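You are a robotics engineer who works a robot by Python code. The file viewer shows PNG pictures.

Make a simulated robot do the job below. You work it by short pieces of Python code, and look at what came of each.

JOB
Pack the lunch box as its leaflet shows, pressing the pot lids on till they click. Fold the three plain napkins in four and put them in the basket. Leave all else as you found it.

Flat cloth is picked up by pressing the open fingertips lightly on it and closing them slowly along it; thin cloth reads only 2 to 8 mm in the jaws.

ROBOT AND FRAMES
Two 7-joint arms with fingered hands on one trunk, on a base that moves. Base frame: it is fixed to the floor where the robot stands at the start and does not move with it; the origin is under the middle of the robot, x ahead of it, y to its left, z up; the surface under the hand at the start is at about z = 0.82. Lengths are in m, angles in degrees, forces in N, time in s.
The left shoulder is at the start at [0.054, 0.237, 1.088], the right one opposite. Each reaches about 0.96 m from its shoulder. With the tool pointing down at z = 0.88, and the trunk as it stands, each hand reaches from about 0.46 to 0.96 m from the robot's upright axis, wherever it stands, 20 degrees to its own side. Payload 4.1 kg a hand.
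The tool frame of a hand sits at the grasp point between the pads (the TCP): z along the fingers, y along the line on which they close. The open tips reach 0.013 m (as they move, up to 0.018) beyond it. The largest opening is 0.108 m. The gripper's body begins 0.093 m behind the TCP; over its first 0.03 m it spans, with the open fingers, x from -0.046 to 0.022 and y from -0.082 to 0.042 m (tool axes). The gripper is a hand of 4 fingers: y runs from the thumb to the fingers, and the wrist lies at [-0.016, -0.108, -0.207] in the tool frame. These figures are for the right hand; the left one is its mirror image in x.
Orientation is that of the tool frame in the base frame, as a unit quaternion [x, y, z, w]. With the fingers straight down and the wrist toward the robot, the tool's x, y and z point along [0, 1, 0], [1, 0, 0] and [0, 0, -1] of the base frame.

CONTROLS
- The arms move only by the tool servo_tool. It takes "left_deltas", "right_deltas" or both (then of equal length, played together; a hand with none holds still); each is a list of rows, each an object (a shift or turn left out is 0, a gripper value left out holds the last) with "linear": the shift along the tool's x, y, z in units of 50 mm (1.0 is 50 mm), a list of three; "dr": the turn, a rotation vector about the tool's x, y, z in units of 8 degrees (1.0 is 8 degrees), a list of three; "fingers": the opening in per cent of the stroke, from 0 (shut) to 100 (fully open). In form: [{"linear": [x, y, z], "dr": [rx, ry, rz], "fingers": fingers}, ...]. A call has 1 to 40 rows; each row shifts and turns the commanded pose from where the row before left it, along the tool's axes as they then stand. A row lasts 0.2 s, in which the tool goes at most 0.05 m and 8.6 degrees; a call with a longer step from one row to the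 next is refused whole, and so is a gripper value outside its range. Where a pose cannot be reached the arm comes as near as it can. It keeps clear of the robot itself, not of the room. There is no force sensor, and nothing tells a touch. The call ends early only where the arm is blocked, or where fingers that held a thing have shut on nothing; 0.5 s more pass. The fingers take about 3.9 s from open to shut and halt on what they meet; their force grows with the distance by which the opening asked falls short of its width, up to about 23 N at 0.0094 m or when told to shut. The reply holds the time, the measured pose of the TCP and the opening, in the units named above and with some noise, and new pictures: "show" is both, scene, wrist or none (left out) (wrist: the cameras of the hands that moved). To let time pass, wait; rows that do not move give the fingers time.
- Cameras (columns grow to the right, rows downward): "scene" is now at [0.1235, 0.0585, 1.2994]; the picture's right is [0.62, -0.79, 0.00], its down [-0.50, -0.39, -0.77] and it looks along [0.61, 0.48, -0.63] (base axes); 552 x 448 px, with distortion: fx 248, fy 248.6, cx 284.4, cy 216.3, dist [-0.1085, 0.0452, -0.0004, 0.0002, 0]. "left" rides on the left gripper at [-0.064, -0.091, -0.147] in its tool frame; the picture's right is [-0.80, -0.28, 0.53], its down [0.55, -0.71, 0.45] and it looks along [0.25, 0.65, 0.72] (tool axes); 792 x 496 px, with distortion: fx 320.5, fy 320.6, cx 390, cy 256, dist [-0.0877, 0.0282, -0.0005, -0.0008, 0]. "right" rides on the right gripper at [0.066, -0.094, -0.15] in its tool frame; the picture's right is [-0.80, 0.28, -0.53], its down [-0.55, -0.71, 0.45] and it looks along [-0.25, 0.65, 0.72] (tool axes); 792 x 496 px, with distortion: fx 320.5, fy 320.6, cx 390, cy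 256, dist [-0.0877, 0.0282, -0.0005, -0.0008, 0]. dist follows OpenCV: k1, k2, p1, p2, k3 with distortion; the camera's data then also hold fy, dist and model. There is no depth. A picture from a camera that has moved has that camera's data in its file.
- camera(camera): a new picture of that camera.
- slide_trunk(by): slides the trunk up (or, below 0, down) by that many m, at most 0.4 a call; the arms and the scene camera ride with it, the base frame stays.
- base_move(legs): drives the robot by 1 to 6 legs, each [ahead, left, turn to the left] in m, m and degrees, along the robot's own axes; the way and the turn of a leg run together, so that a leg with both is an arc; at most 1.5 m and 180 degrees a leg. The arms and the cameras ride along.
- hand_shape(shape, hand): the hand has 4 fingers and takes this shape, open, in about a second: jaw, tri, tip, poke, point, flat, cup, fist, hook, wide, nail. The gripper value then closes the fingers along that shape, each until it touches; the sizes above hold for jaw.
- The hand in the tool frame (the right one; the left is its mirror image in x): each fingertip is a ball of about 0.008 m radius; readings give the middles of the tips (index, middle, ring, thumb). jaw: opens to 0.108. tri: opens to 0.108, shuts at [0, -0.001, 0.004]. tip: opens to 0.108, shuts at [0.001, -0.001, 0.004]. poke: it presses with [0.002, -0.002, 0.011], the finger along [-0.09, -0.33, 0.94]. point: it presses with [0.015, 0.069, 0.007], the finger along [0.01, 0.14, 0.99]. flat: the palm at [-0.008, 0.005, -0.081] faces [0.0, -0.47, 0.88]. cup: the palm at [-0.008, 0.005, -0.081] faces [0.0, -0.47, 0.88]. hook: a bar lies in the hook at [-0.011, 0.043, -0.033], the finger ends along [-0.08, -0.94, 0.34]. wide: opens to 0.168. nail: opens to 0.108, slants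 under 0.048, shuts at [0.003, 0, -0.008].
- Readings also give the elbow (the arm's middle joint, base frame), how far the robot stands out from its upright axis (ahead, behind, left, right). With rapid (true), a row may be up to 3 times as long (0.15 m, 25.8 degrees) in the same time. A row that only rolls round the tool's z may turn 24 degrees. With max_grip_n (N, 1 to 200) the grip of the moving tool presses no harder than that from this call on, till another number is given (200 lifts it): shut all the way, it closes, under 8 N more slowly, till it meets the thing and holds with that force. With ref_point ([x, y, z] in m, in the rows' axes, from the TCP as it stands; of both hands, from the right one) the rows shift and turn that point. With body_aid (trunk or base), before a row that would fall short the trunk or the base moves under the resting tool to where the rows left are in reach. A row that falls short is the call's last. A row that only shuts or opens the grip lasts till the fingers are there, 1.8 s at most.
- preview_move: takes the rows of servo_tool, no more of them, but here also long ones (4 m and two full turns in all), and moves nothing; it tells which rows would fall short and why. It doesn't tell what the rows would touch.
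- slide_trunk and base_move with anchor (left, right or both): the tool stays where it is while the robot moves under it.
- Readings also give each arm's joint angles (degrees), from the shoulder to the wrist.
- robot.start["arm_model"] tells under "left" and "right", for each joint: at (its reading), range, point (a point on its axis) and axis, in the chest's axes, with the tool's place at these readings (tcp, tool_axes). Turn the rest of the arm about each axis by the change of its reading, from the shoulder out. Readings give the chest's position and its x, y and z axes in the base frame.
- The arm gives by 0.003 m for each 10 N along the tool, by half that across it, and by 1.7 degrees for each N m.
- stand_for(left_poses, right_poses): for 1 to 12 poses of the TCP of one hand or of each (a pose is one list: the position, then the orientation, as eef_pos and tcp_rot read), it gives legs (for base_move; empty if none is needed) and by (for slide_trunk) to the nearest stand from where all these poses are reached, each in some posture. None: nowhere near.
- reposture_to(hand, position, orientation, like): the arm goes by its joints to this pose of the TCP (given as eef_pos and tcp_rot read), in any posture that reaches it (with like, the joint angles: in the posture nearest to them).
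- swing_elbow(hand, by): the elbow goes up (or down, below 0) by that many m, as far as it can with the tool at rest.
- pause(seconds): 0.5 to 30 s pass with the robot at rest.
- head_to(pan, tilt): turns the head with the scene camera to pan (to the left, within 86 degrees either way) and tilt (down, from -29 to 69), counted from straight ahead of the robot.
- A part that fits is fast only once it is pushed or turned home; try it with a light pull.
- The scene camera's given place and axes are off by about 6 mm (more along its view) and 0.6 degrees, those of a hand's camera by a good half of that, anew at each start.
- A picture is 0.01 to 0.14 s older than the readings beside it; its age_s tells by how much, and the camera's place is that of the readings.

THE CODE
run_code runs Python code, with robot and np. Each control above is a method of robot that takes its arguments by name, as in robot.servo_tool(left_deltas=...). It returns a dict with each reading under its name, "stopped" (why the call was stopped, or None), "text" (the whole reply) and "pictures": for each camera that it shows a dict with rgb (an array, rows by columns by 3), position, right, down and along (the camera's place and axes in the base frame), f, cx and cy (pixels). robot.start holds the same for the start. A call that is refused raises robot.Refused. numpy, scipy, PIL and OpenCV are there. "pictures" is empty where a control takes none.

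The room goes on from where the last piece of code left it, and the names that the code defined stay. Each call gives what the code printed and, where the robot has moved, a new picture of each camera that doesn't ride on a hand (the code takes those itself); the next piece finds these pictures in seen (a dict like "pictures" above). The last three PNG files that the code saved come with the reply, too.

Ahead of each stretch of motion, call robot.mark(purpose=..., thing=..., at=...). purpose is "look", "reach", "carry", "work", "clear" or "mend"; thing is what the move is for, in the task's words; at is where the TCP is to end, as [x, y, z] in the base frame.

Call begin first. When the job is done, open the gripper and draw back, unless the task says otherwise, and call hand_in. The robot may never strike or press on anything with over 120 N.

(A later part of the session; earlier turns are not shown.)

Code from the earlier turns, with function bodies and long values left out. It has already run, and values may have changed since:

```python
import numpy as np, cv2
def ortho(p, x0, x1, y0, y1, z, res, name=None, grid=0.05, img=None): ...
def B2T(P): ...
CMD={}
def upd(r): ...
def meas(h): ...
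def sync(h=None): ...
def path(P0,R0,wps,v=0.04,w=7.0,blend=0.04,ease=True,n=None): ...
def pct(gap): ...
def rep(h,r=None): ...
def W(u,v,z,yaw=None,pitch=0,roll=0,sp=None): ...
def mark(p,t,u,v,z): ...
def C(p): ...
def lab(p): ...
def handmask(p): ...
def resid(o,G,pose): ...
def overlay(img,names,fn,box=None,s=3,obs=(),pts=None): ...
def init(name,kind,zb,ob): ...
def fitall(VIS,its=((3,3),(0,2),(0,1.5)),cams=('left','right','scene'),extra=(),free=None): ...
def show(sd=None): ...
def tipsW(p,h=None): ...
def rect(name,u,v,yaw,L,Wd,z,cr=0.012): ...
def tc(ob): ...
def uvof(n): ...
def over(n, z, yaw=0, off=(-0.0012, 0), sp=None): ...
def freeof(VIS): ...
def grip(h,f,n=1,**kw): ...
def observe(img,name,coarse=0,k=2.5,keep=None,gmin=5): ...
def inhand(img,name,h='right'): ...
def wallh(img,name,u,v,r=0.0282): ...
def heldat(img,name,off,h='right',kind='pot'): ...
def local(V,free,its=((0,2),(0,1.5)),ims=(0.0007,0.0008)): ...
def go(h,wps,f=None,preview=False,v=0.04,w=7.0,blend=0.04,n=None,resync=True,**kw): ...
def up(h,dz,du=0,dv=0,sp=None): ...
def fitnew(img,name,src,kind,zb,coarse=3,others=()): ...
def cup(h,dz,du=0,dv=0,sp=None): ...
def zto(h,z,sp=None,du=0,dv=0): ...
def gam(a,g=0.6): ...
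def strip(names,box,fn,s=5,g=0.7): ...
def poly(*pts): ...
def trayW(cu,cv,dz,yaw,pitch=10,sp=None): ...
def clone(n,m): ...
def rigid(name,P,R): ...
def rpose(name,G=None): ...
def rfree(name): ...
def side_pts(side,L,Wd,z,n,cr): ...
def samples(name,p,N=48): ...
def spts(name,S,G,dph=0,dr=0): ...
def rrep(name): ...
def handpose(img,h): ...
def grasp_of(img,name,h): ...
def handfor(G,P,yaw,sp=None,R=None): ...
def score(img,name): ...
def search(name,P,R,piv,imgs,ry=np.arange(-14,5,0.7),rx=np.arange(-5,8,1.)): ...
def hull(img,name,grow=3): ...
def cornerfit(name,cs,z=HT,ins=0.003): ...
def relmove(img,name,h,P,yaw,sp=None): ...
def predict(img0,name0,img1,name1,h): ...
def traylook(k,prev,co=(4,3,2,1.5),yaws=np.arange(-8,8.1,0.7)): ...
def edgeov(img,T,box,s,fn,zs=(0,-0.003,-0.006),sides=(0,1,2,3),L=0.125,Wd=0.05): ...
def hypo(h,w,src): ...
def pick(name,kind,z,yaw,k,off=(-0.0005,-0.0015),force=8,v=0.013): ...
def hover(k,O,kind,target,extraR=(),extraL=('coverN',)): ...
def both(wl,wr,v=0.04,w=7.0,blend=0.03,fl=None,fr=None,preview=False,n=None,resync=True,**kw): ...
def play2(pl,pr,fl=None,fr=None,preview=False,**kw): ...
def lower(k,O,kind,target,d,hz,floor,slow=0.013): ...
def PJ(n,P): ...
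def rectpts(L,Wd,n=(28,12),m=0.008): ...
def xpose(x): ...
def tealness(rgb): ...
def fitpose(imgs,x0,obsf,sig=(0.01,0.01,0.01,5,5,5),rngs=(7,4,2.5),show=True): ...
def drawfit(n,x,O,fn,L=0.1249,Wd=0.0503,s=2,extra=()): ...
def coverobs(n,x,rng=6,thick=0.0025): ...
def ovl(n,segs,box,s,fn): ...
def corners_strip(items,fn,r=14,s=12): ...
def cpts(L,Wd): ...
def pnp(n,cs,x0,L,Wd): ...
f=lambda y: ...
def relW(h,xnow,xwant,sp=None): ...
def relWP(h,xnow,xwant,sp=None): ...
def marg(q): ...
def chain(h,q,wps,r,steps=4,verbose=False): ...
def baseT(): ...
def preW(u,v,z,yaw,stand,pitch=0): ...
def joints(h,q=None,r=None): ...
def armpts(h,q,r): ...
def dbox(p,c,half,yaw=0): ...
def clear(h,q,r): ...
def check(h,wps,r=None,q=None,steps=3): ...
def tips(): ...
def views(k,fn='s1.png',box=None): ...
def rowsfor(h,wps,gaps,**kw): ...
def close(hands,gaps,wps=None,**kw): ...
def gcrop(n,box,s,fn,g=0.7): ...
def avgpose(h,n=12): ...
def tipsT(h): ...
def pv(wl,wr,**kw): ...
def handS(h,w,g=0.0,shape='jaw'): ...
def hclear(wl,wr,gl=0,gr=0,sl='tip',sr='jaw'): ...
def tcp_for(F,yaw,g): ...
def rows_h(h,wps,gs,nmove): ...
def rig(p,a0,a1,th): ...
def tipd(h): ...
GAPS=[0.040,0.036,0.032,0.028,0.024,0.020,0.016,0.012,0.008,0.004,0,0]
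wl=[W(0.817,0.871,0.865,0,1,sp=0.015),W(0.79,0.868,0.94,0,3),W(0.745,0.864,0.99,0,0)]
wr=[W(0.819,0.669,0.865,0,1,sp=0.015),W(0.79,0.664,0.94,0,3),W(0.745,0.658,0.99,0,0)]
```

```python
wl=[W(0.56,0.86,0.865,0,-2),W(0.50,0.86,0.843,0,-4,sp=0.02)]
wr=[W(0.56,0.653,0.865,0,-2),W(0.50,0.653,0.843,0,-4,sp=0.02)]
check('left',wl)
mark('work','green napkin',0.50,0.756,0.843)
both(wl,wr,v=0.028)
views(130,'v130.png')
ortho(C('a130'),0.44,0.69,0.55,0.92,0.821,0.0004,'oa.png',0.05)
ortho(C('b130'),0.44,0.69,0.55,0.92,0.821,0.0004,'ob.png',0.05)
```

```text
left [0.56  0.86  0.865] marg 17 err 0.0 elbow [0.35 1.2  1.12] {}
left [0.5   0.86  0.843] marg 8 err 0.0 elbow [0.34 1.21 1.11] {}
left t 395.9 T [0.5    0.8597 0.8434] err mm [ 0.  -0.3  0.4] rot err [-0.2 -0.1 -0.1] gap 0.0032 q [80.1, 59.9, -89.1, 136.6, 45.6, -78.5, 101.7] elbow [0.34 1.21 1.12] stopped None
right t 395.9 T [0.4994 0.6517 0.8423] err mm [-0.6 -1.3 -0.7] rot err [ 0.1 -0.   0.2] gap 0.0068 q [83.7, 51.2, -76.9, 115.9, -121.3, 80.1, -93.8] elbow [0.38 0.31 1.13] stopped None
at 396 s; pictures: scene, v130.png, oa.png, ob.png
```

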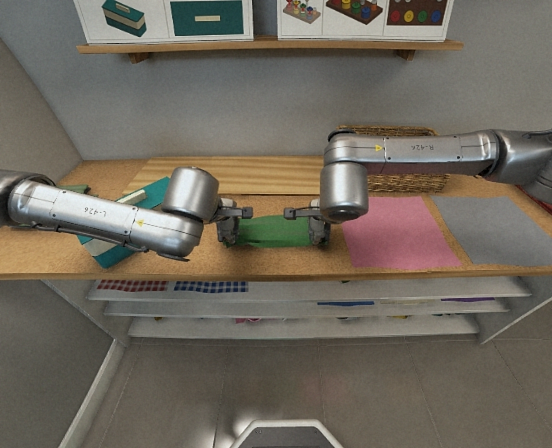

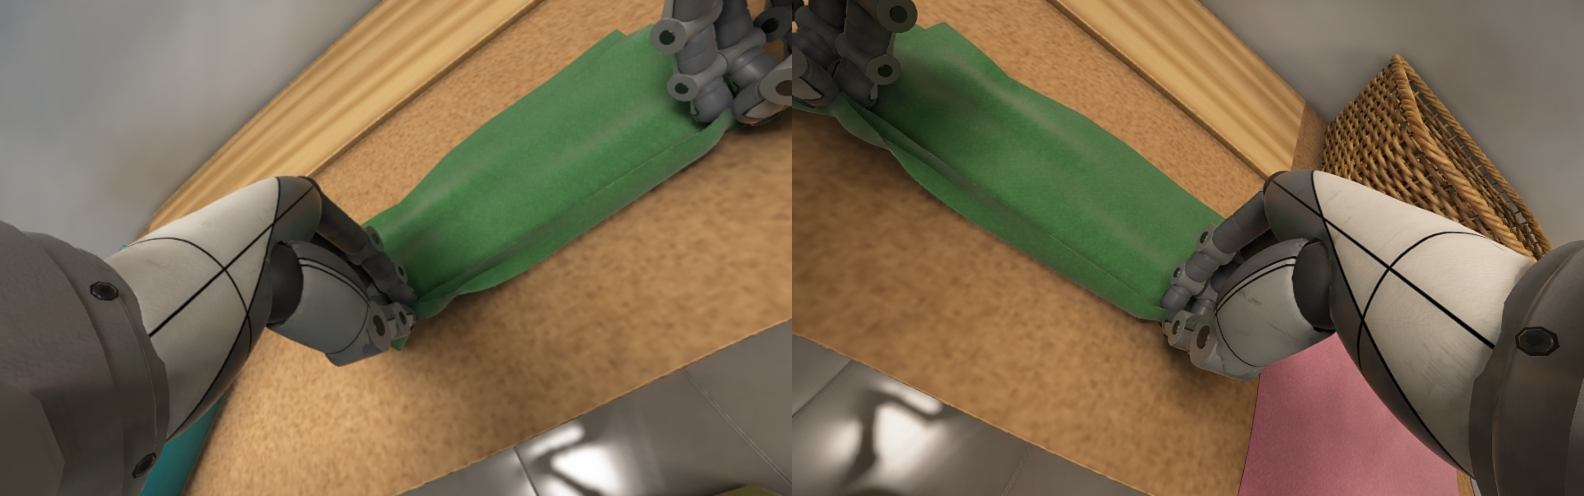

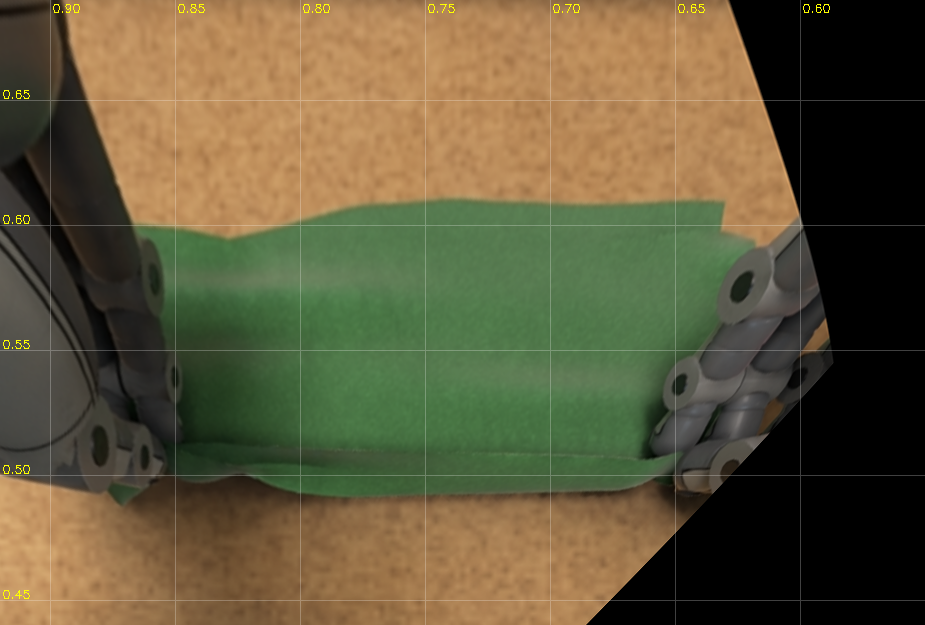

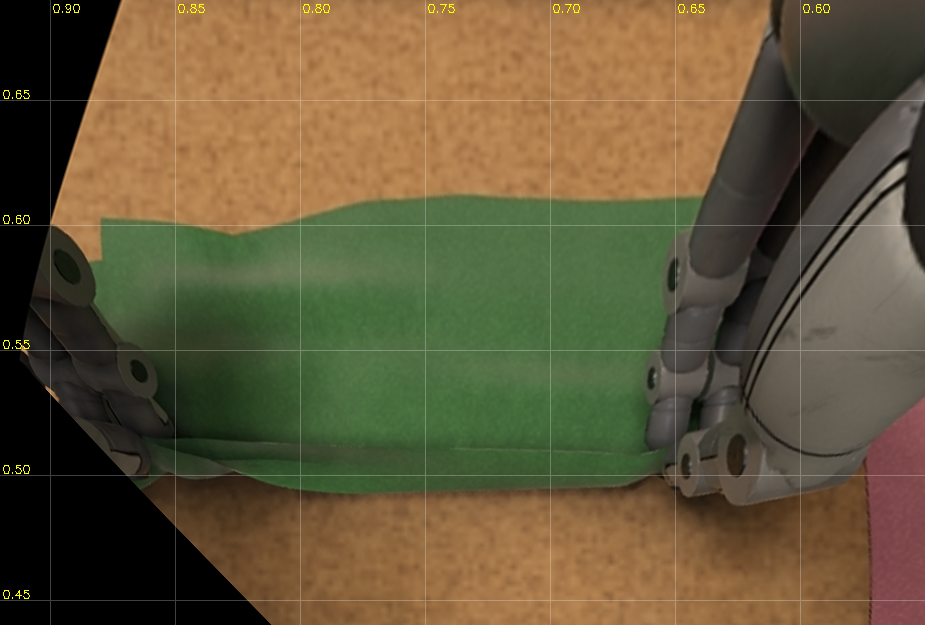

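```python
vm=0.752
for yl,yr in [(-90,-45),(-100,-45),(-100,-55),(-90,-30),(-95,-50),(-105,-60)]:
    a=W(0.603,vm,0.833,yl,1);b=W(0.497,vm,0.833,yr,1)
    print(yl,yr,hclear(a,b,0.044,0.044,'jaw','jaw'),hclear(a,b,0.044,0.044,'tip','jaw'),hclear(a,b,0,0,'jaw','jaw'))
wl=[W(0.49,0.865,0.88,-5,-4),W(0.56,0.84,0.90,-50,0),W(0.603,0.77,0.89,-95,1),W(0.603,vm,0.833,-95,1)]
wr=[W(0.485,0.655,0.88,-3,-4),W(0.475,0.68,0.90,-20,0),W(0.49,0.735,0.89,-45,1),W(0.497,vm,0.833,-45,1)]
check('left',wl);check('right',wr)
pl=path(*CMD['left'],wl,n=18);pr=path(*CMD['right'],wr,n=18)
print([hclear(a,b,0.044,0.044,'jaw','jaw')[0] for a,b in zip(pl,pr)])
```

```text
-90 -45 (0.019, 0, 0) (0.019, 0, 0) (0.019, 0, 0)
-100 -45 (0.024, 14, 14) (0.024, 14, 14) (0.034, 14, 14)
-100 -55 (0.015, 0, 0) (0.015, 0, 0) (0.015, 0, 0)
-90 -30 (0.034, 14, 14) (0.034, 14, 14) (0.041, 14, 14)
-95 -50 (0.017, 0, 0) (0.017, 0, 0) (0.017, 0, 0)
-105 -60 (0.013, 0, 0) (0.013, 0, 0) (0.013, 0, 0)
left [0.49  0.865 0.88 ] marg 5 err 0.0 elbow [0.32 1.22 1.15] {}
left [0.56 0.84 0.9 ] marg 22 err 0.0 elbow [0.32 1.22 1.16] {}
left [0.603 0.77  0.89 ] marg 50 err 0.0 elbow [0.39 1.13 1.11] {}
left [0.603 0.752 0.833] marg 54 err 0.0 elbow [0.4  1.11 1.08] {}
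right [0.485 0.655 0.88 ] marg 27 err 0.0 elbow [0.38 0.32 1.15] {}
right [0.475 0.68  0.9  ] marg 15 err 0.0 elbow [0.41 0.38 1.16] {}
right [0.49  0.735 0.89 ] marg 2 err 0.0 elbow [0.43 0.47 1.14] {}
right [0.497 0.752 0.833] marg 5 err 0.0 elbow [0.43 0.49 1.1 ] {}
[0.029, 0.036, 0.037, 0.036, 0.035, 0.035, 0.034, 0.033, 0.03, 0.027, 0.022, 0.016, 0.012, 0.013, 0.019, 0.028, 0.027, 0.027]
at 396 s; pictures: none, as the robot has not moved
```

```python
mark('reach','green napkin',0.55,0.752,0.88)
close(['left','right'],[0.012,0.026],wps={'left':[cup('left',0.002,-0.009)],'right':[cup('right',0.002,-0.009)]})
wl=[W(0.492,0.862,0.878,-3,-4),W(0.57,0.85,0.895,-45,0),W(0.603,0.79,0.89,-80,1),W(0.603,vm+0.004,0.872,-90,1)]
wr=[W(0.487,0.654,0.878,-2,-4),W(0.478,0.675,0.895,-12,-2),W(0.483,0.72,0.89,-28,0),W(0.49,vm-0.002,0.878,-35,1)]
check('left',wl);check('right',wr)
sync();pl=path(*CMD['left'],wl,n=17);pr=path(*CMD['right'],wr,n=17)
hc=[hclear(a,b,0.044,0.044,'jaw','jaw')[0] for a,b in zip(pl,pr)];print(hc);assert min(hc)>0.01
play2(pl,pr,pct(0.044),pct(0.044))
views(131,'v131.png')
ortho(C('a131'),0.44,0.69,0.58,0.92,0.821,0.0004,'oa.png',0.05)
ortho(C('b131'),0.44,0.69,0.58,0.92,0.821,0.0004,'ob.png',0.05)
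```

```text
left t 396.8 T [0.4913 0.8599 0.8453] err mm [ 0.3 -0.1  0.3] rot err [-0.2 -0.1 -0.1] gap 0.0245 q [80.0, 60.2, -89.0, 138.2, 45.4, -79.5, 102.6] elbow [0.34 1.21 1.12] stopped None
right t 396.8 T [0.4906 0.6514 0.8441] err mm [-0.4 -1.6 -0.9] rot err [ 0.  -0.1  0.2] gap 0.0245 q [83.9, 51.4, -76.8, 117.5, -121.3, 81.0, -92.6] elbow [0.38 0.31 1.13] stopped None
left [0.492 0.862 0.878] marg 5 err 0.0 elbow [0.33 1.21 1.14] {}
left [0.57  0.85  0.895] marg 22 err 0.0 elbow [0.32 1.22 1.16] {}
left [0.603 0.79  0.89 ] marg 44 err 0.0 elbow [0.37 1.16 1.13] {}
left [0.603 0.756 0.872] marg 50 err 0.0 elbow [0.39 1.12 1.11] {}
right [0.487 0.654 0.878] marg 27 err 0.0 elbow [0.38 0.31 1.15] {}
right [0.478 0.675 0.895] marg 21 err 0.0 elbow [0.4  0.35 1.16] {}
right [0.483 0.72  0.89 ] marg 10 err 0.0 elbow [0.42 0.43 1.15] {}
right [0.49  0.75  0.878] marg 6 err 0.0 elbow [0.43 0.47 1.14] {}
[0.029, 0.034, 0.039, 0.041, 0.043, 0.047, 0.05, 0.051, 0.051, 0.05, 0.048, 0.045, 0.043, 0.043, 0.042, 0.035, 0.036]
left t 401.5 T [0.6037 0.756  0.8717] err mm [ 0.7 -0.  -0.3] rot err [-0.3  0.2  0.3] gap 0.0413 q [85.4, 46.0, -77.2, 93.8, 113.7, -51.6, -33.0] elbow [0.39 1.12 1.13] stopped None
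right t 401.5 T [0.4904 0.7503 0.8771] err mm [ 0.4  0.3 -0.9] rot err [-0.1 -0.2 -0. ] gap 0.0431 q [100.8, 27.5, -86.1, 100.8, -109.3, 100.1, -52.4] elbow [0.42 0.49 1.19] stopped None
at 401 s; pictures: scene, v131.png, oa.png, ob.png
```

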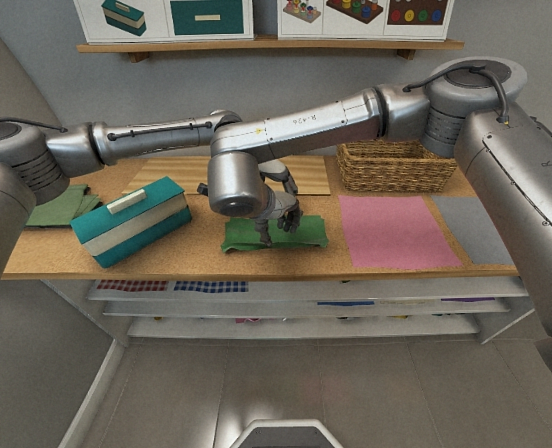

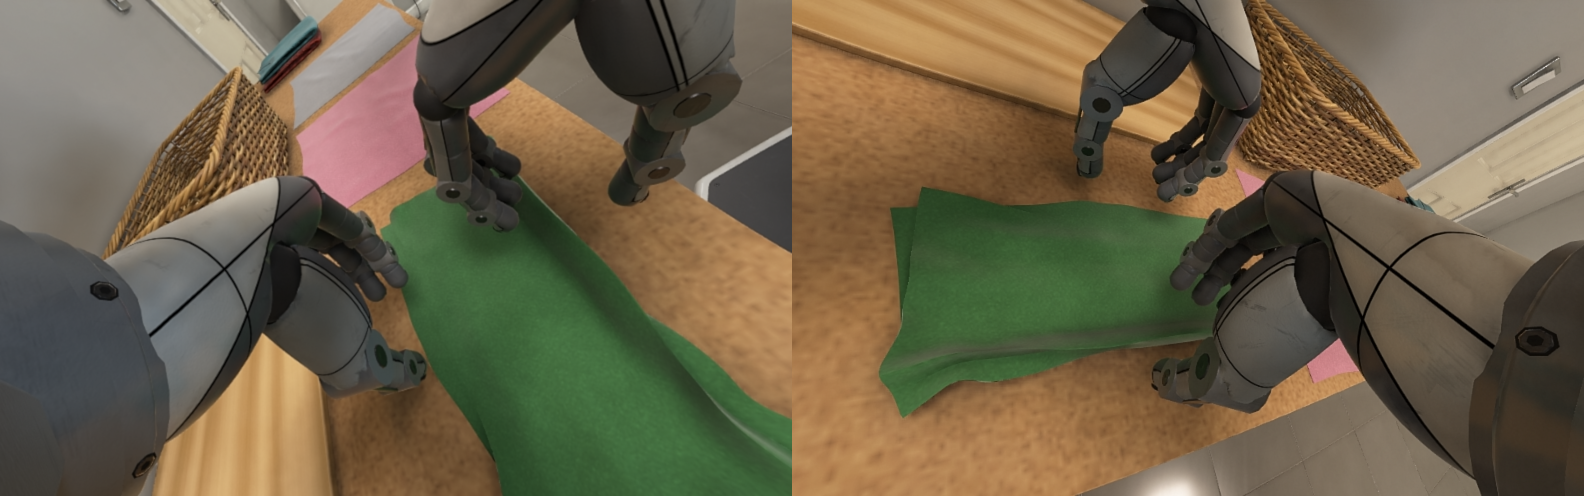

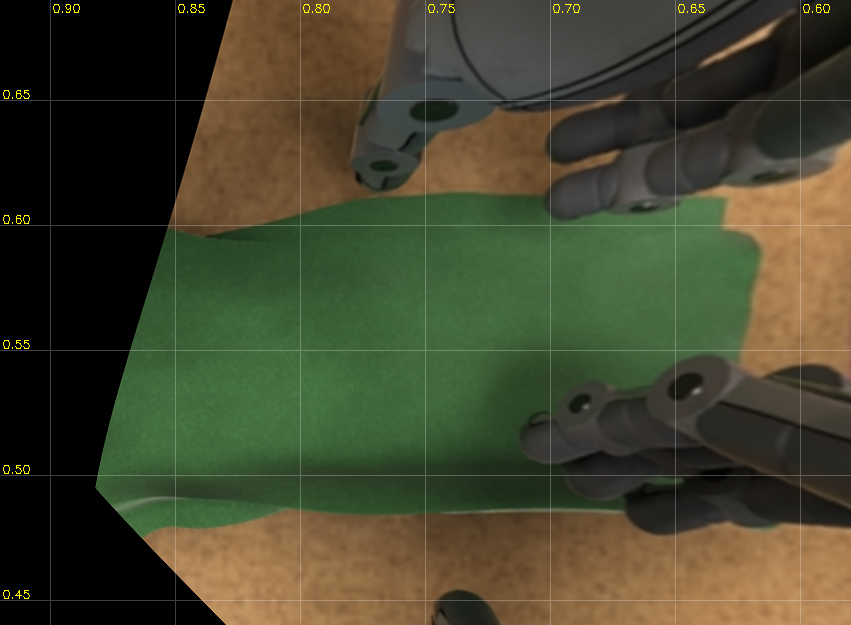

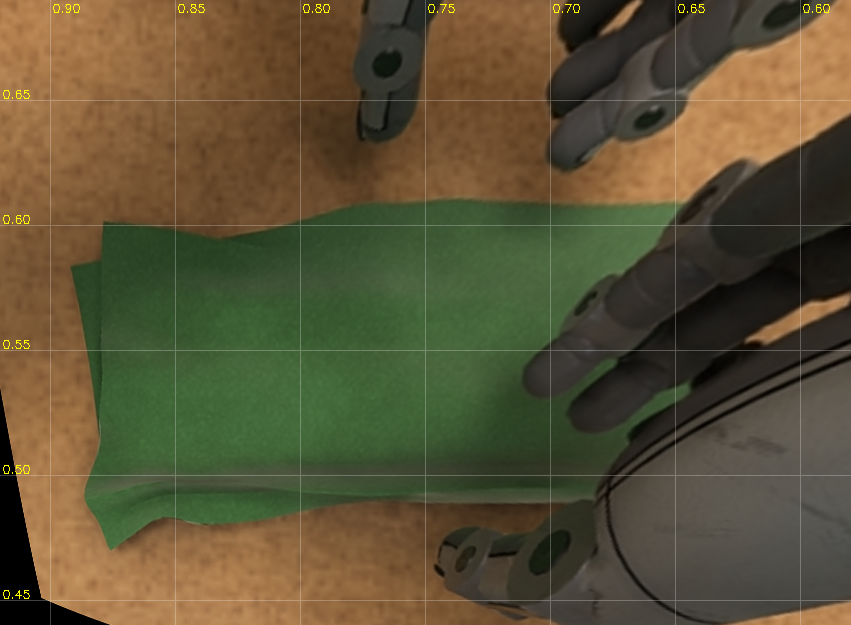

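```python
import cv2
from PIL import Image
def enh(n,u0,u1,v0,v1,z,res,fn,gain=8,sig=12,pre=1.5):
    ortho(C(n),u0,u1,v0,v1,z,res,'tmp.png',10)
    im=np.array(Image.open('tmp.png').convert('RGB')).astype(np.float32)
    g=np.log(im.sum(2)+20); g=cv2.GaussianBlur(g,(0,0),sigmaX=pre*3,sigmaY=pre)
    d=g-cv2.GaussianBlur(g,(0,0),sig)
    o=np.clip(128+d*gain*255,0,255).astype(np.uint8); o=np.stack([o]*3,2)
    for u in np.arange(np.ceil(u0*100)/100,u1,0.01):
        y=int(round((u1-u)/res)); cv2.line(o,(0,y),(12,y),(255,0,0),1); cv2.putText(o,'%.2f'%u,(14,y+4),0,0.4,(255,0,0),1)
    for v in np.arange(np.ceil(v0*20)/20,v1,0.05):
        x=int(round((v1-v)/res)); cv2.line(o,(x,0),(x,12),(255,0,0),1); cv2.putText(o,'%.2f'%v,(x+2,24),0,0.4,(255,0,0),1)
    return o
A=enh('a131',0.555,0.625,0.61,0.89,0.821,0.0003,None);B=enh('b131',0.555,0.625,0.61,0.89,0.821,0.0003,None);Cc=enh('b130',0.555,0.625,0.61,0.89,0.821,0.0003,None)
Image.fromarray(np.vstack([A,B,Cc])).save('e.png')
import os; os.remove('tmp.png')
```

```text
at 401 s; pictures: e.png
```

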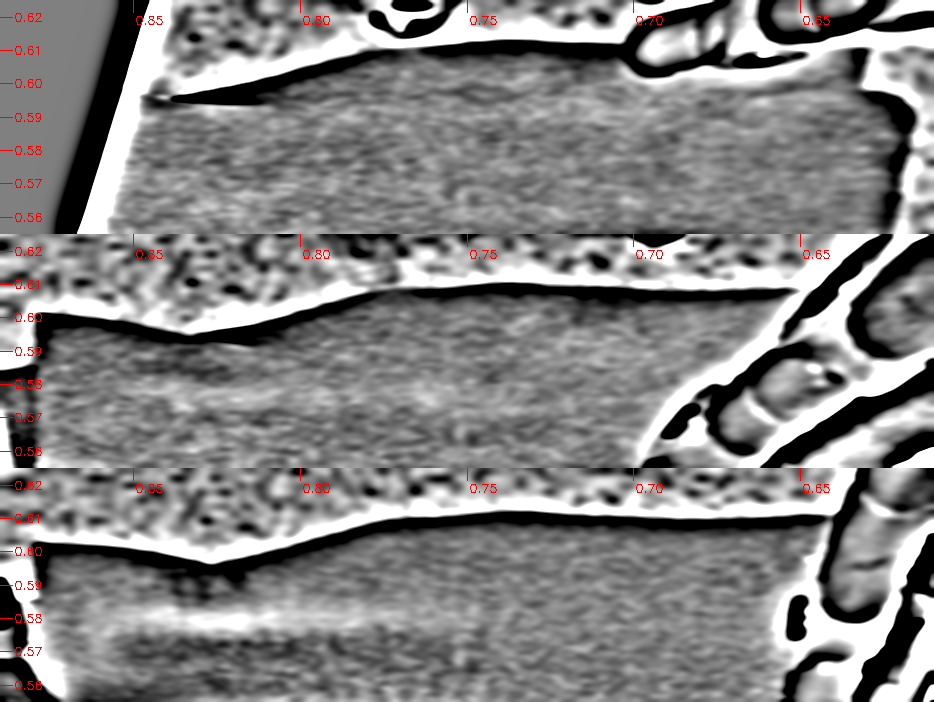

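```python
wl=[W(0.604,0.755,0.848,-80,1.5),W(0.604,0.755,0.832,-80,1.5,sp=0.005)]
wr=[W(0.492,0.752,0.852,-33,2.5),W(0.492,0.752,0.8335,-33,2.5,sp=0.006)]
hc=hclear(wl[1],wr[1],0.044,0.038,'jaw','jaw');print(hc);assert hc[0]>0.01
check('right',wr)
mark('reach','green napkin',0.55,0.753,0.833)
both(wl,wr,v=0.014,fl=pct(0.044),fr=pct(0.038))
print(tipsT('left'));print(tipsT('right'))
views(132,'v132.png')
```

```text
(0.036, 0, 0)
right [0.492 0.752 0.852] marg 16 err 0.0 elbow [0.42 0.49 1.17] {}
right [0.492 0.752 0.834] marg 17 err 0.0 elbow [0.43 0.5  1.16] {}
left t 403.2 T [0.6042 0.755  0.8339] err mm [ 0.2 -0.   1.9] rot err [ 0.6  0.1 -0.4] gap 0.0419 q [85.1, 46.7, -84.1, 98.3, 104.0, -41.3, -18.8] elbow [0.39 1.13 1.12] stopped None
right t 403.2 T [0.4912 0.7518 0.8339] err mm [-0.8 -0.2  0.4] rot err [-0.1  0.5  0.2] gap 0.0393 q [98.1, 25.3, -89.2, 100.6, -113.8, 97.7, -51.7] elbow [0.42 0.5  1.16] stopped None
[[0.601  0.7251 0.829 ]
 [0.6189 0.727  0.8299]
 [0.6363 0.7297 0.8348]
 [0.6015 0.7856 0.8305]]
[[0.5179 0.7445 0.8312]
 [0.5086 0.7295 0.8313]
 [0.4994 0.7147 0.8347]
 [0.4676 0.765  0.8293]]
at 403 s; pictures: scene, v132.png
```

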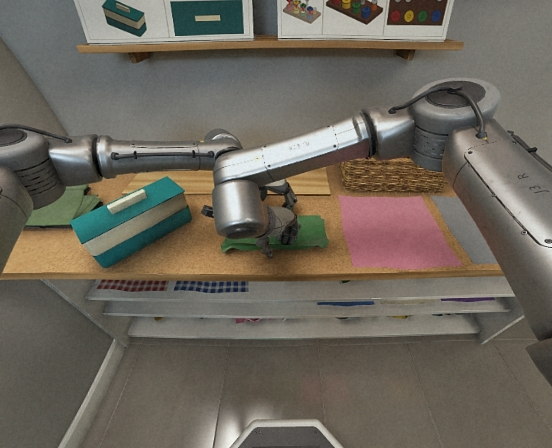

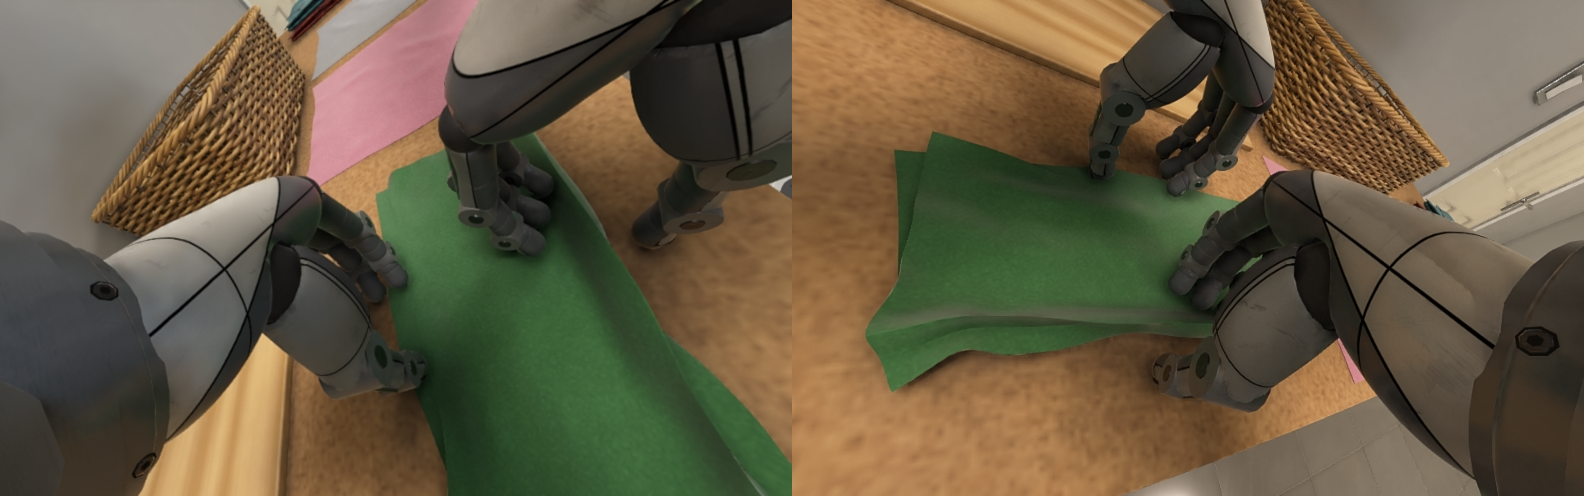

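```python
mark('work','green napkin',0.55,0.753,0.833)
gl=[0.043]+GAPS
gr=[0.038,0.038,0.036,0.032,0.028,0.024,0.020,0.016,0.012,0.008,0.004,0,0]
rl,ll=rows_h('left',[W(0.604,0.755,0.832,-80,2.5)],gl,1)
rr,lr=rows_h('right',[W(0.492,0.752,0.8335,-33,2.5)],gr,1)
r=upd(robot.servo_tool(left_deltas=rl,right_deltas=rr)); CMD['left']=ll;CMD['right']=lr
rep('left');rep('right');print(tipd('left'),tipd('right'))
views(133,'v133.png')
gcrop('a133',(330,150,660,420),3,'c1.png',0.6)
gcrop('b133',(230,100,480,400),3,'c2.png',0.6)
```

```text
left t 406.7 T [0.6044 0.7552 0.8339] err mm [0.4 0.2 1.9] rot err [ 0.2 -0.2 -0.3] gap 0.0066 q [84.4, 47.3, -83.6, 98.9, 103.9, -40.1, -19.2] elbow [0.39 1.13 1.12] stopped None
right t 406.7 T [0.4915 0.7514 0.8336] err mm [-0.5 -0.6  0.1] rot err [-0.2  0.4  0.2] gap 0.0078 q [98.0, 25.3, -89.2, 100.7, -113.8, 97.7, -51.7] elbow [0.42 0.5  1.16] stopped None
(array([[0.5978, 0.7434, 0.8307],
       [0.6145, 0.7522, 0.8333],
       [0.6329, 0.7532, 0.8337],
       [0.6024, 0.7564, 0.8339]]), array([0.0142, 0.0128])) (array([[0.5063, 0.7528, 0.8305],
       [0.4942, 0.7391, 0.8322],
       [0.4828, 0.7246, 0.8342],
       [0.4922, 0.7544, 0.834 ]]), array([0.0146, 0.0155]))
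at 407 s; pictures: scene, v133.png, c1.png, c2.png
```

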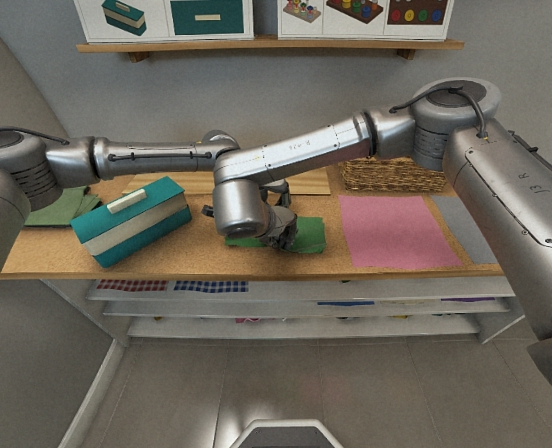

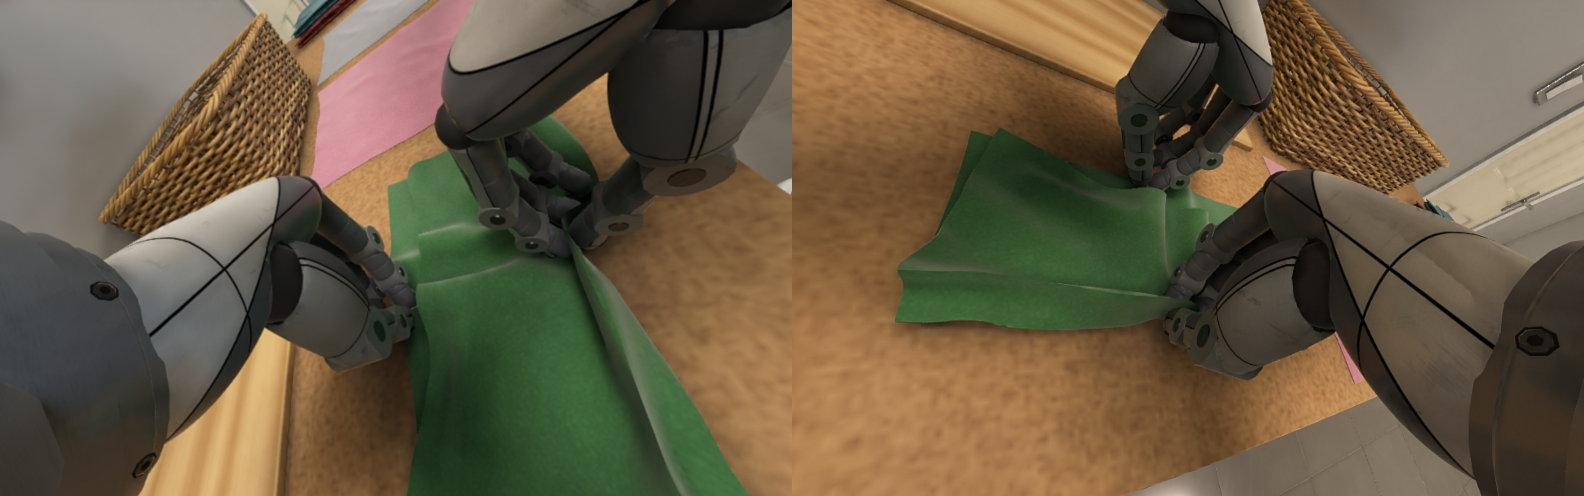

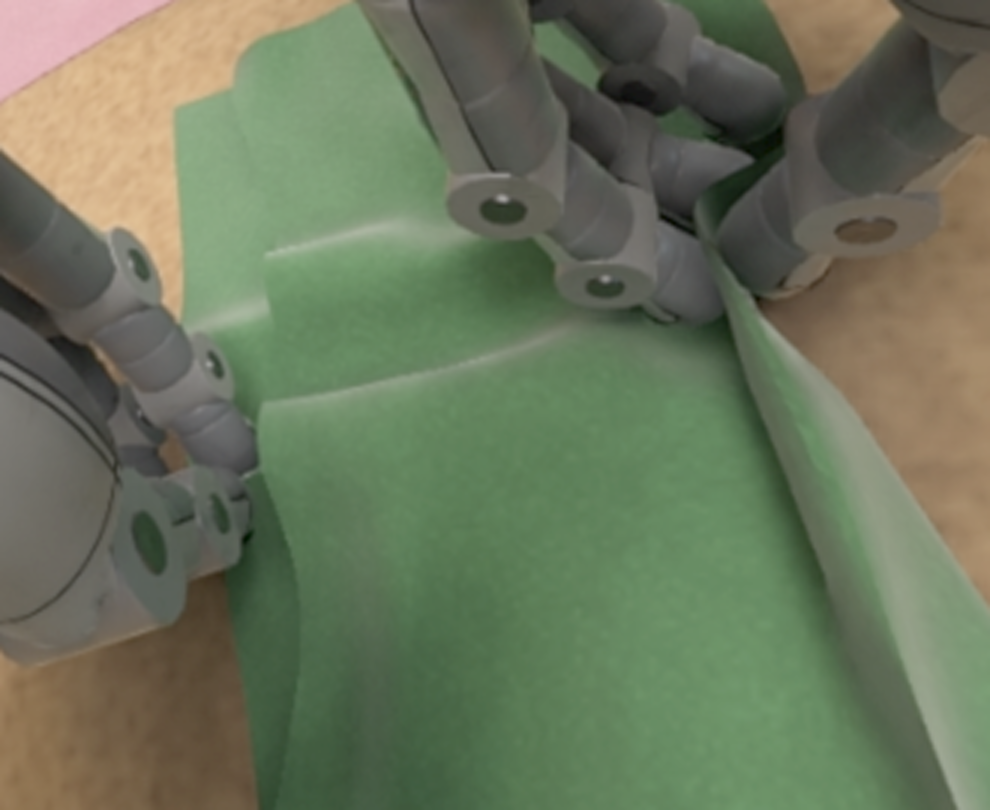

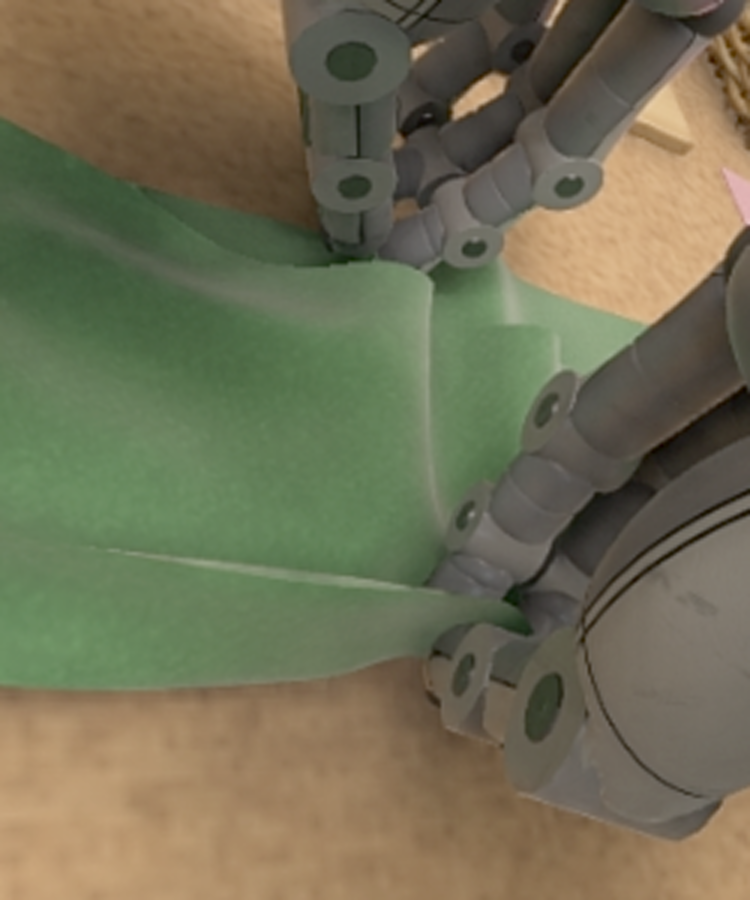

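```python
wl=[W(0.606,0.755,0.86,-80,1.5,sp=0.012),W(0.632,0.752,0.93,-78,0),W(0.642,0.75,0.99,-72,0)]
wr=[W(0.493,0.752,0.86,-33,1.5,sp=0.012),W(0.517,0.745,0.93,-28,0),W(0.528,0.732,0.99,-22,0)]
check('left',wl);check('right',wr)
hc=[hclear(a,b,0,0,'jaw','jaw')[0] for a,b in zip(wl,wr)];print(hc);assert min(hc)>0.01
mark('work','green napkin',0.585,0.74,0.99)
both(wl,wr,v=0.025)
views(134,'v134.png')
gcrop('s134',(200,120,370,260),6,'c1.png',0.7)
```

```text
left [0.606 0.755 0.86 ] marg 46 err 0.0 elbow [0.39 1.13 1.13] {}
left [0.632 0.752 0.93 ] marg 52 err 0.0 elbow [0.39 1.11 1.17] {}
left [0.642 0.75  0.99 ] marg 52 err 0.0 elbow [0.39 1.11 1.2 ] {}
right [0.493 0.752 0.86 ] marg 17 err 0.0 elbow [0.42 0.49 1.18] {}
right [0.517 0.745 0.93 ] marg 19 err 0.0 elbow [0.41 0.46 1.22] {}
right [0.528 0.732 0.99 ] marg 20 err 0.0 elbow [0.4  0.43 1.25] {}
[0.035, 0.04, 0.04]
left t 409.8 T [0.6421 0.7493 0.988 ] err mm [ 0.1 -0.7 -2. ] rot err [ 0.1  0.2 -0.1] gap 0.0 q [96.9, 47.0, -78.1, 90.4, 111.1, -53.6, -11.5] elbow [0.38 1.11 1.2 ] stopped None
right t 409.8 T [0.5276 0.7316 0.9898] err mm [-0.4 -0.4 -0.2] rot err [ 0.1 -0.2 -0.2] gap 0.0031 q [107.5, 38.6, -80.5, 99.4, -104.7, 94.6, -75.9] elbow [0.39 0.43 1.25] stopped None
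at 411 s; pictures: scene, v134.png, c1.png
```

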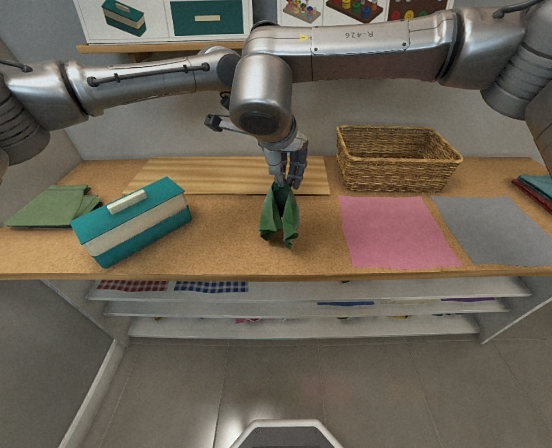

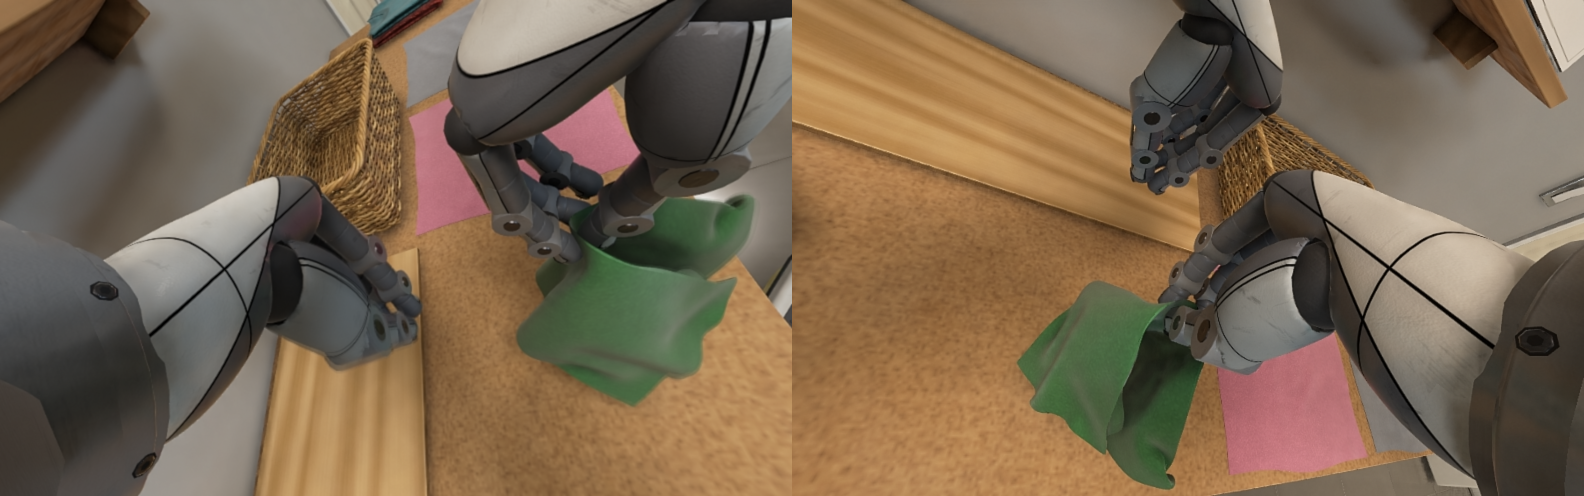

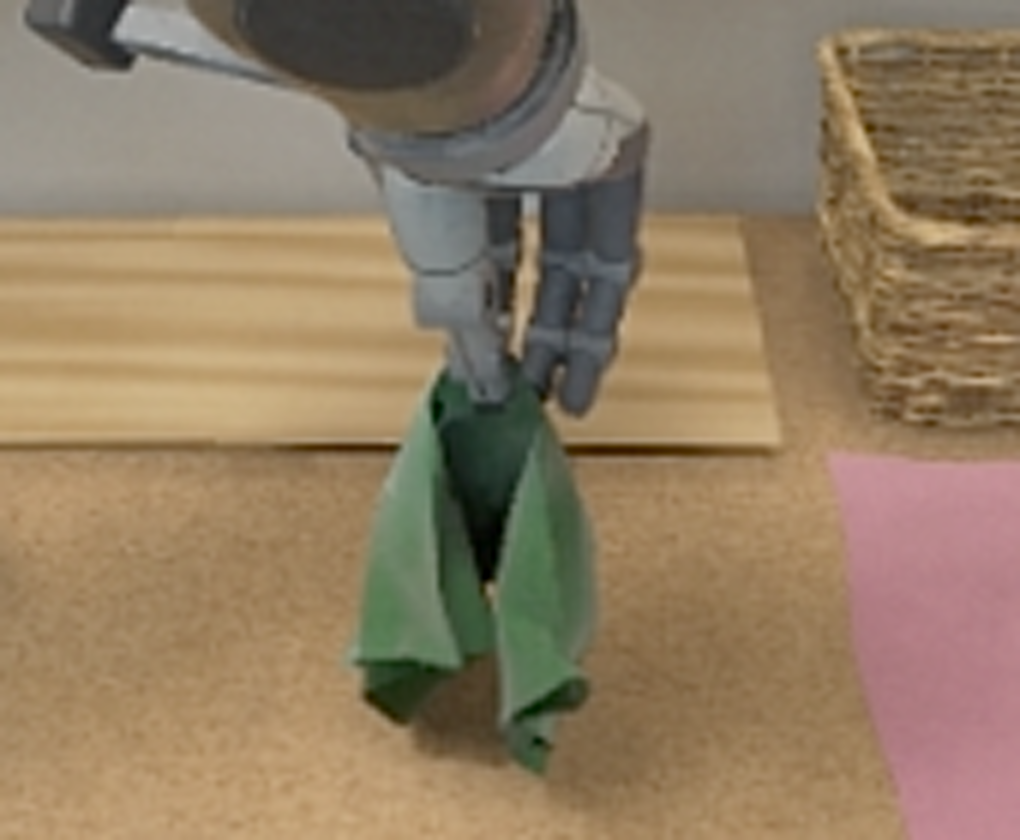

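```python
gcrop('a134',(490,170,780,420),4,'c1.png',0.6)
gcrop('b134',(210,260,440,496),4,'c2.png',0.6)
print(tipd('right'))
```

```text
(array([[0.5419, 0.7355, 0.9859],
       [0.531 , 0.7188, 0.9874],
       [0.5214, 0.7054, 0.9889],
       [0.5277, 0.7345, 0.9903]]), array([0.0149, 0.0163]))
at 411 s; pictures: c1.png, c2.png
```

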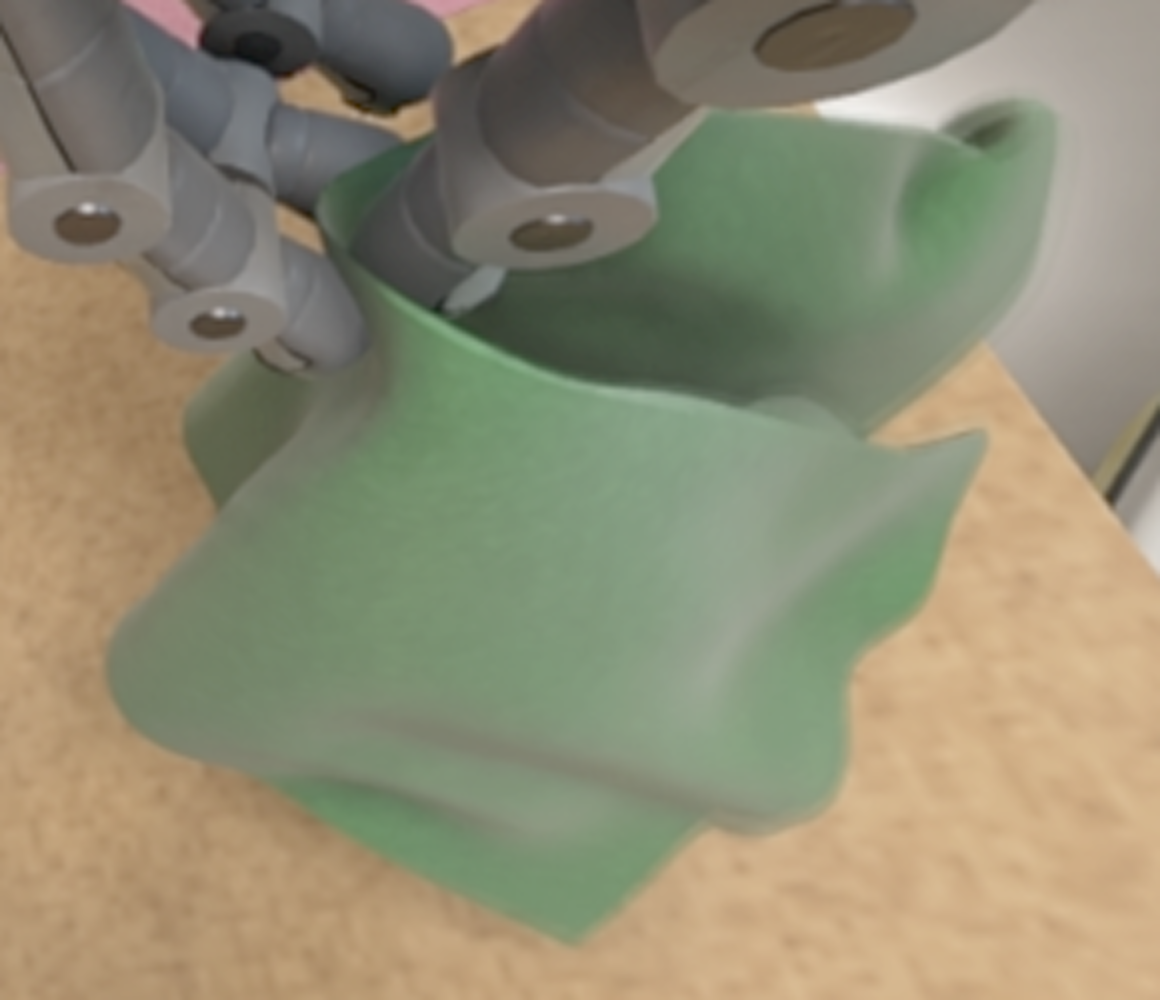

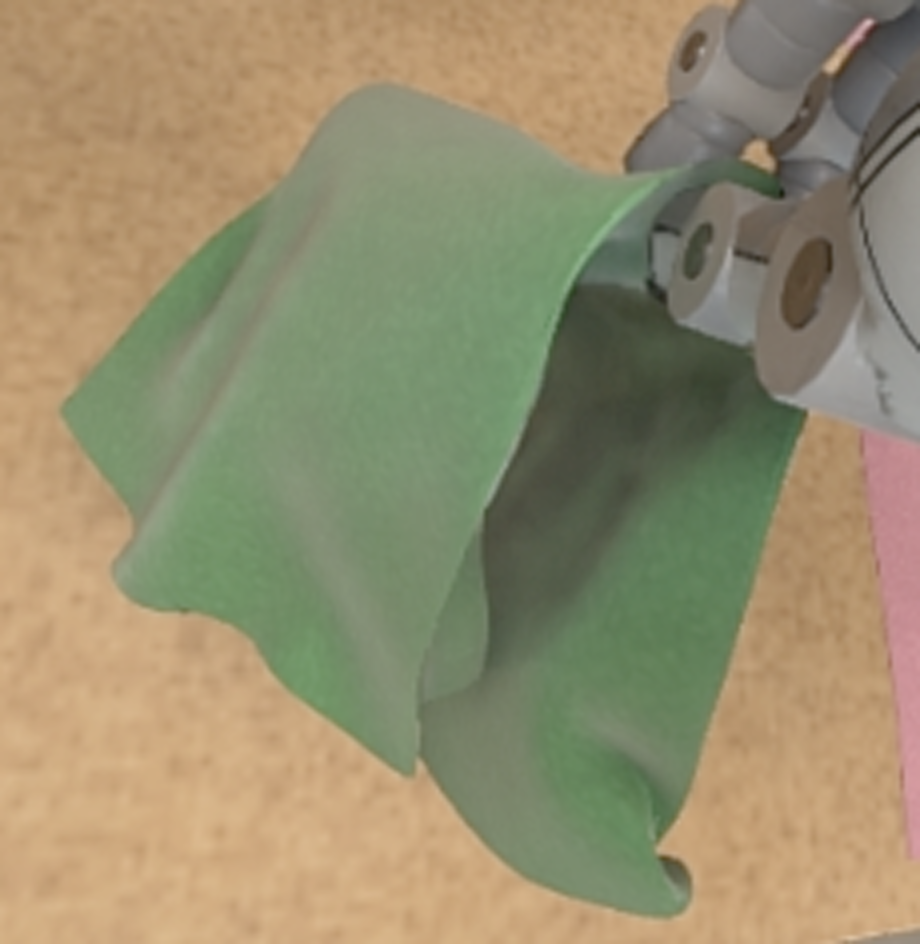

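```python
pts=dict(B=[('a134',518,337),('b134',305,282)],DL=[('a134',635,405.5),('b134',225.5,363),('s134',266.5,240.5)],AL=[('a134',736.5,277.5),('b134',313.5,454),('s134',276,231)],AR=[('a134',753,198),('b134',381,484),('s134',298,235)],bump=[('a134',690,376),('b134',239,404),('s134',259,230)],BR=[('a134',536,276)])
for k,l in pts.items():
    if len(l)>1: print(k,end=' '); tc(l)
```

```text
B [0.5904 0.7492 0.89  ] [array([0.9, 3.8]), array([3.4, 0.3])]
DL [0.5305 0.788  0.8009] [array([-11.3,  -8. ]), array([5.4, 6.3]), array([-4.8,  0.1])]
AL [0.461  0.7442 0.9096] [array([1.5, 0.5]), array([-2.2,  0.3]), array([ 0.8, -0.3])]
AR [0.4393 0.7011 0.9196] [array([-7. , -1.7]), array([-2.1,  4.5]), array([-0.4, -0.3])]
bump [0.4947 0.7872 0.8766] [array([ 2.6, -0.5]), array([ 0.5, -2.7]), array([-0. ,  0.3])]
at 411 s; pictures: none, as the robot has not moved
```

```python
wr0=(meas('right')[0],meas('right')[1],None)
for yl in (-80,-90):
  for ro in (-35,-50):
    wl=[W(0.655,0.75,0.955,yl,0,ro*0.6),W(0.635,0.748,0.925,yl,0,ro),W(0.5575,0.742,0.8965,yl,0,ro)]
    print(yl,ro,[hclear(a,wr0,0.07,0,'jaw','jaw')[0] for a in wl]); check('left',wl)
print(B2T(wl[0][0]+wl[2][1].apply([0,0,1]))-B2T(wl[0][0]))
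```

```text
-80 -35 [0.087, 0.087, 0.034]
left [0.655 0.75  0.955] marg 36 err 0.0 elbow [0.42 1.03 1.13] {'shelf': np.float64(0.046)}
left [0.635 0.748 0.925] marg 26 err 0.0 elbow [0.43 1.   1.1 ] {'shelf': np.float64(0.066)}
left [0.558 0.742 0.896] marg 31 err 0.0 elbow [0.41 1.09 1.09] {}
-80 -50 [0.09, 0.091, 0.053]
left [0.655 0.75  0.955] marg 24 err 0.0 elbow [0.43 0.99 1.12] {'shelf': np.float64(0.036), 'leaflets': np.float64(0.077)}
left [0.635 0.748 0.925] marg 4 err 1.2 elbow [0.42 0.92 1.07] {'shelf': np.float64(0.061)}
left [0.558 0.742 0.896] marg 0 err 3.19 elbow [0.41 0.87 1.07] {}
-90 -35 [0.079, 0.083, 0.032]
left [0.655 0.75  0.955] marg 24 err 0.0 elbow [0.43 0.99 1.13] {'shelf': np.float64(0.03), 'leaflets': np.float64(0.071)}
left [0.635 0.748 0.925] marg 4 err 0.21 elbow [0.42 0.91 1.09] {'shelf': np.float64(0.047)}
left [0.558 0.742 0.896] marg 0 err 4.21 elbow [0.41 0.85 1.08] {}
-90 -50 [0.083, 0.086, 0.051]
left [0.655 0.75  0.955] marg 6 err 0.58 elbow [0.42 0.91 1.12] {'shelf': np.float64(0.028), 'leaflets': np.float64(0.067)}
left [0.635 0.748 0.925] marg 0 err 3.0 elbow [0.42 0.91 1.08] {'shelf': np.float64(0.058)}
left [0.558 0.742 0.896] marg 3 err 0.0 elbow [0.41 0.98 0.98] {'box': np.float64(0.054)}
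[-7.66044443e-01  1.11022302e-16 -6.42787610e-01]
at 411 s; pictures: none, as the robot has not moved
```

```python
wl=[W(0.655,0.80,0.985,-45,0,-15),W(0.635,0.815,0.955,-15,0,-38)]
wr=[W(0.555,0.70,0.995,10,0),W(0.595,0.675,0.995,45,0)]
fin=W(0.606,0.705,0.90,-15,0,-40)
check('left',wl+[fin]);check('right',wr)
sync();pl=path(*CMD['left'],wl,n=12);pr=path(*CMD['right'],wr,n=12)
hc=[hclear(a,b,0.07,0,'jaw','jaw')[0] for a,b in zip(pl,pr)];print(hc,hclear(fin,wr[-1],0.07,0,'jaw','jaw'));assert min(hc)>0.01
mark('mend','green napkin',0.635,0.815,0.955)
play2(pl,pr,pct(0.07),None)
views(135,'v135.png')
gcrop('s135',(220,110,380,250),6,'c1.png',0.7)
```

```text
left [0.655 0.8   0.985] marg 52 err 0.0 elbow [0.37 1.15 1.2 ] {}
left [0.635 0.815 0.955] marg 35 err 0.0 elbow [0.32 1.21 1.18] {}
left [0.606 0.705 0.9  ] marg 33 err 0.0 elbow [0.37 1.17 1.09] {}
right [0.555 0.7   0.995] marg 41 err 0.0 elbow [0.38 0.34 1.23] {}
right [0.595 0.675 0.995] marg 3 err 0.0 elbow [0.37 0.3  1.17] {}
[0.046, 0.056, 0.069, 0.077, 0.082, 0.085, 0.088, 0.09, 0.093, 0.097, 0.101, 0.105] (0.043, 7, 15)
left t 414.4 T [0.6349 0.815  0.9551] err mm [-0.1  0.   0.1] rot err [0.1 0.1 0.3] gap 0.0705 q [95.2, 64.5, -97.6, 109.9, 85.7, -19.9, 70.1] elbow [0.32 1.21 1.2 ] stopped None
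right t 414.4 T [0.5955 0.6751 0.9951] err mm [0.5 0.1 0.1] rot err [ 0.3  0.  -0. ] gap 0.0027 q [89.6, 55.4, -70.3, 90.5, -86.6, 58.8, -168.6] elbow [0.36 0.3  1.17] stopped None
at 415 s; pictures: scene, v135.png, c1.png
```

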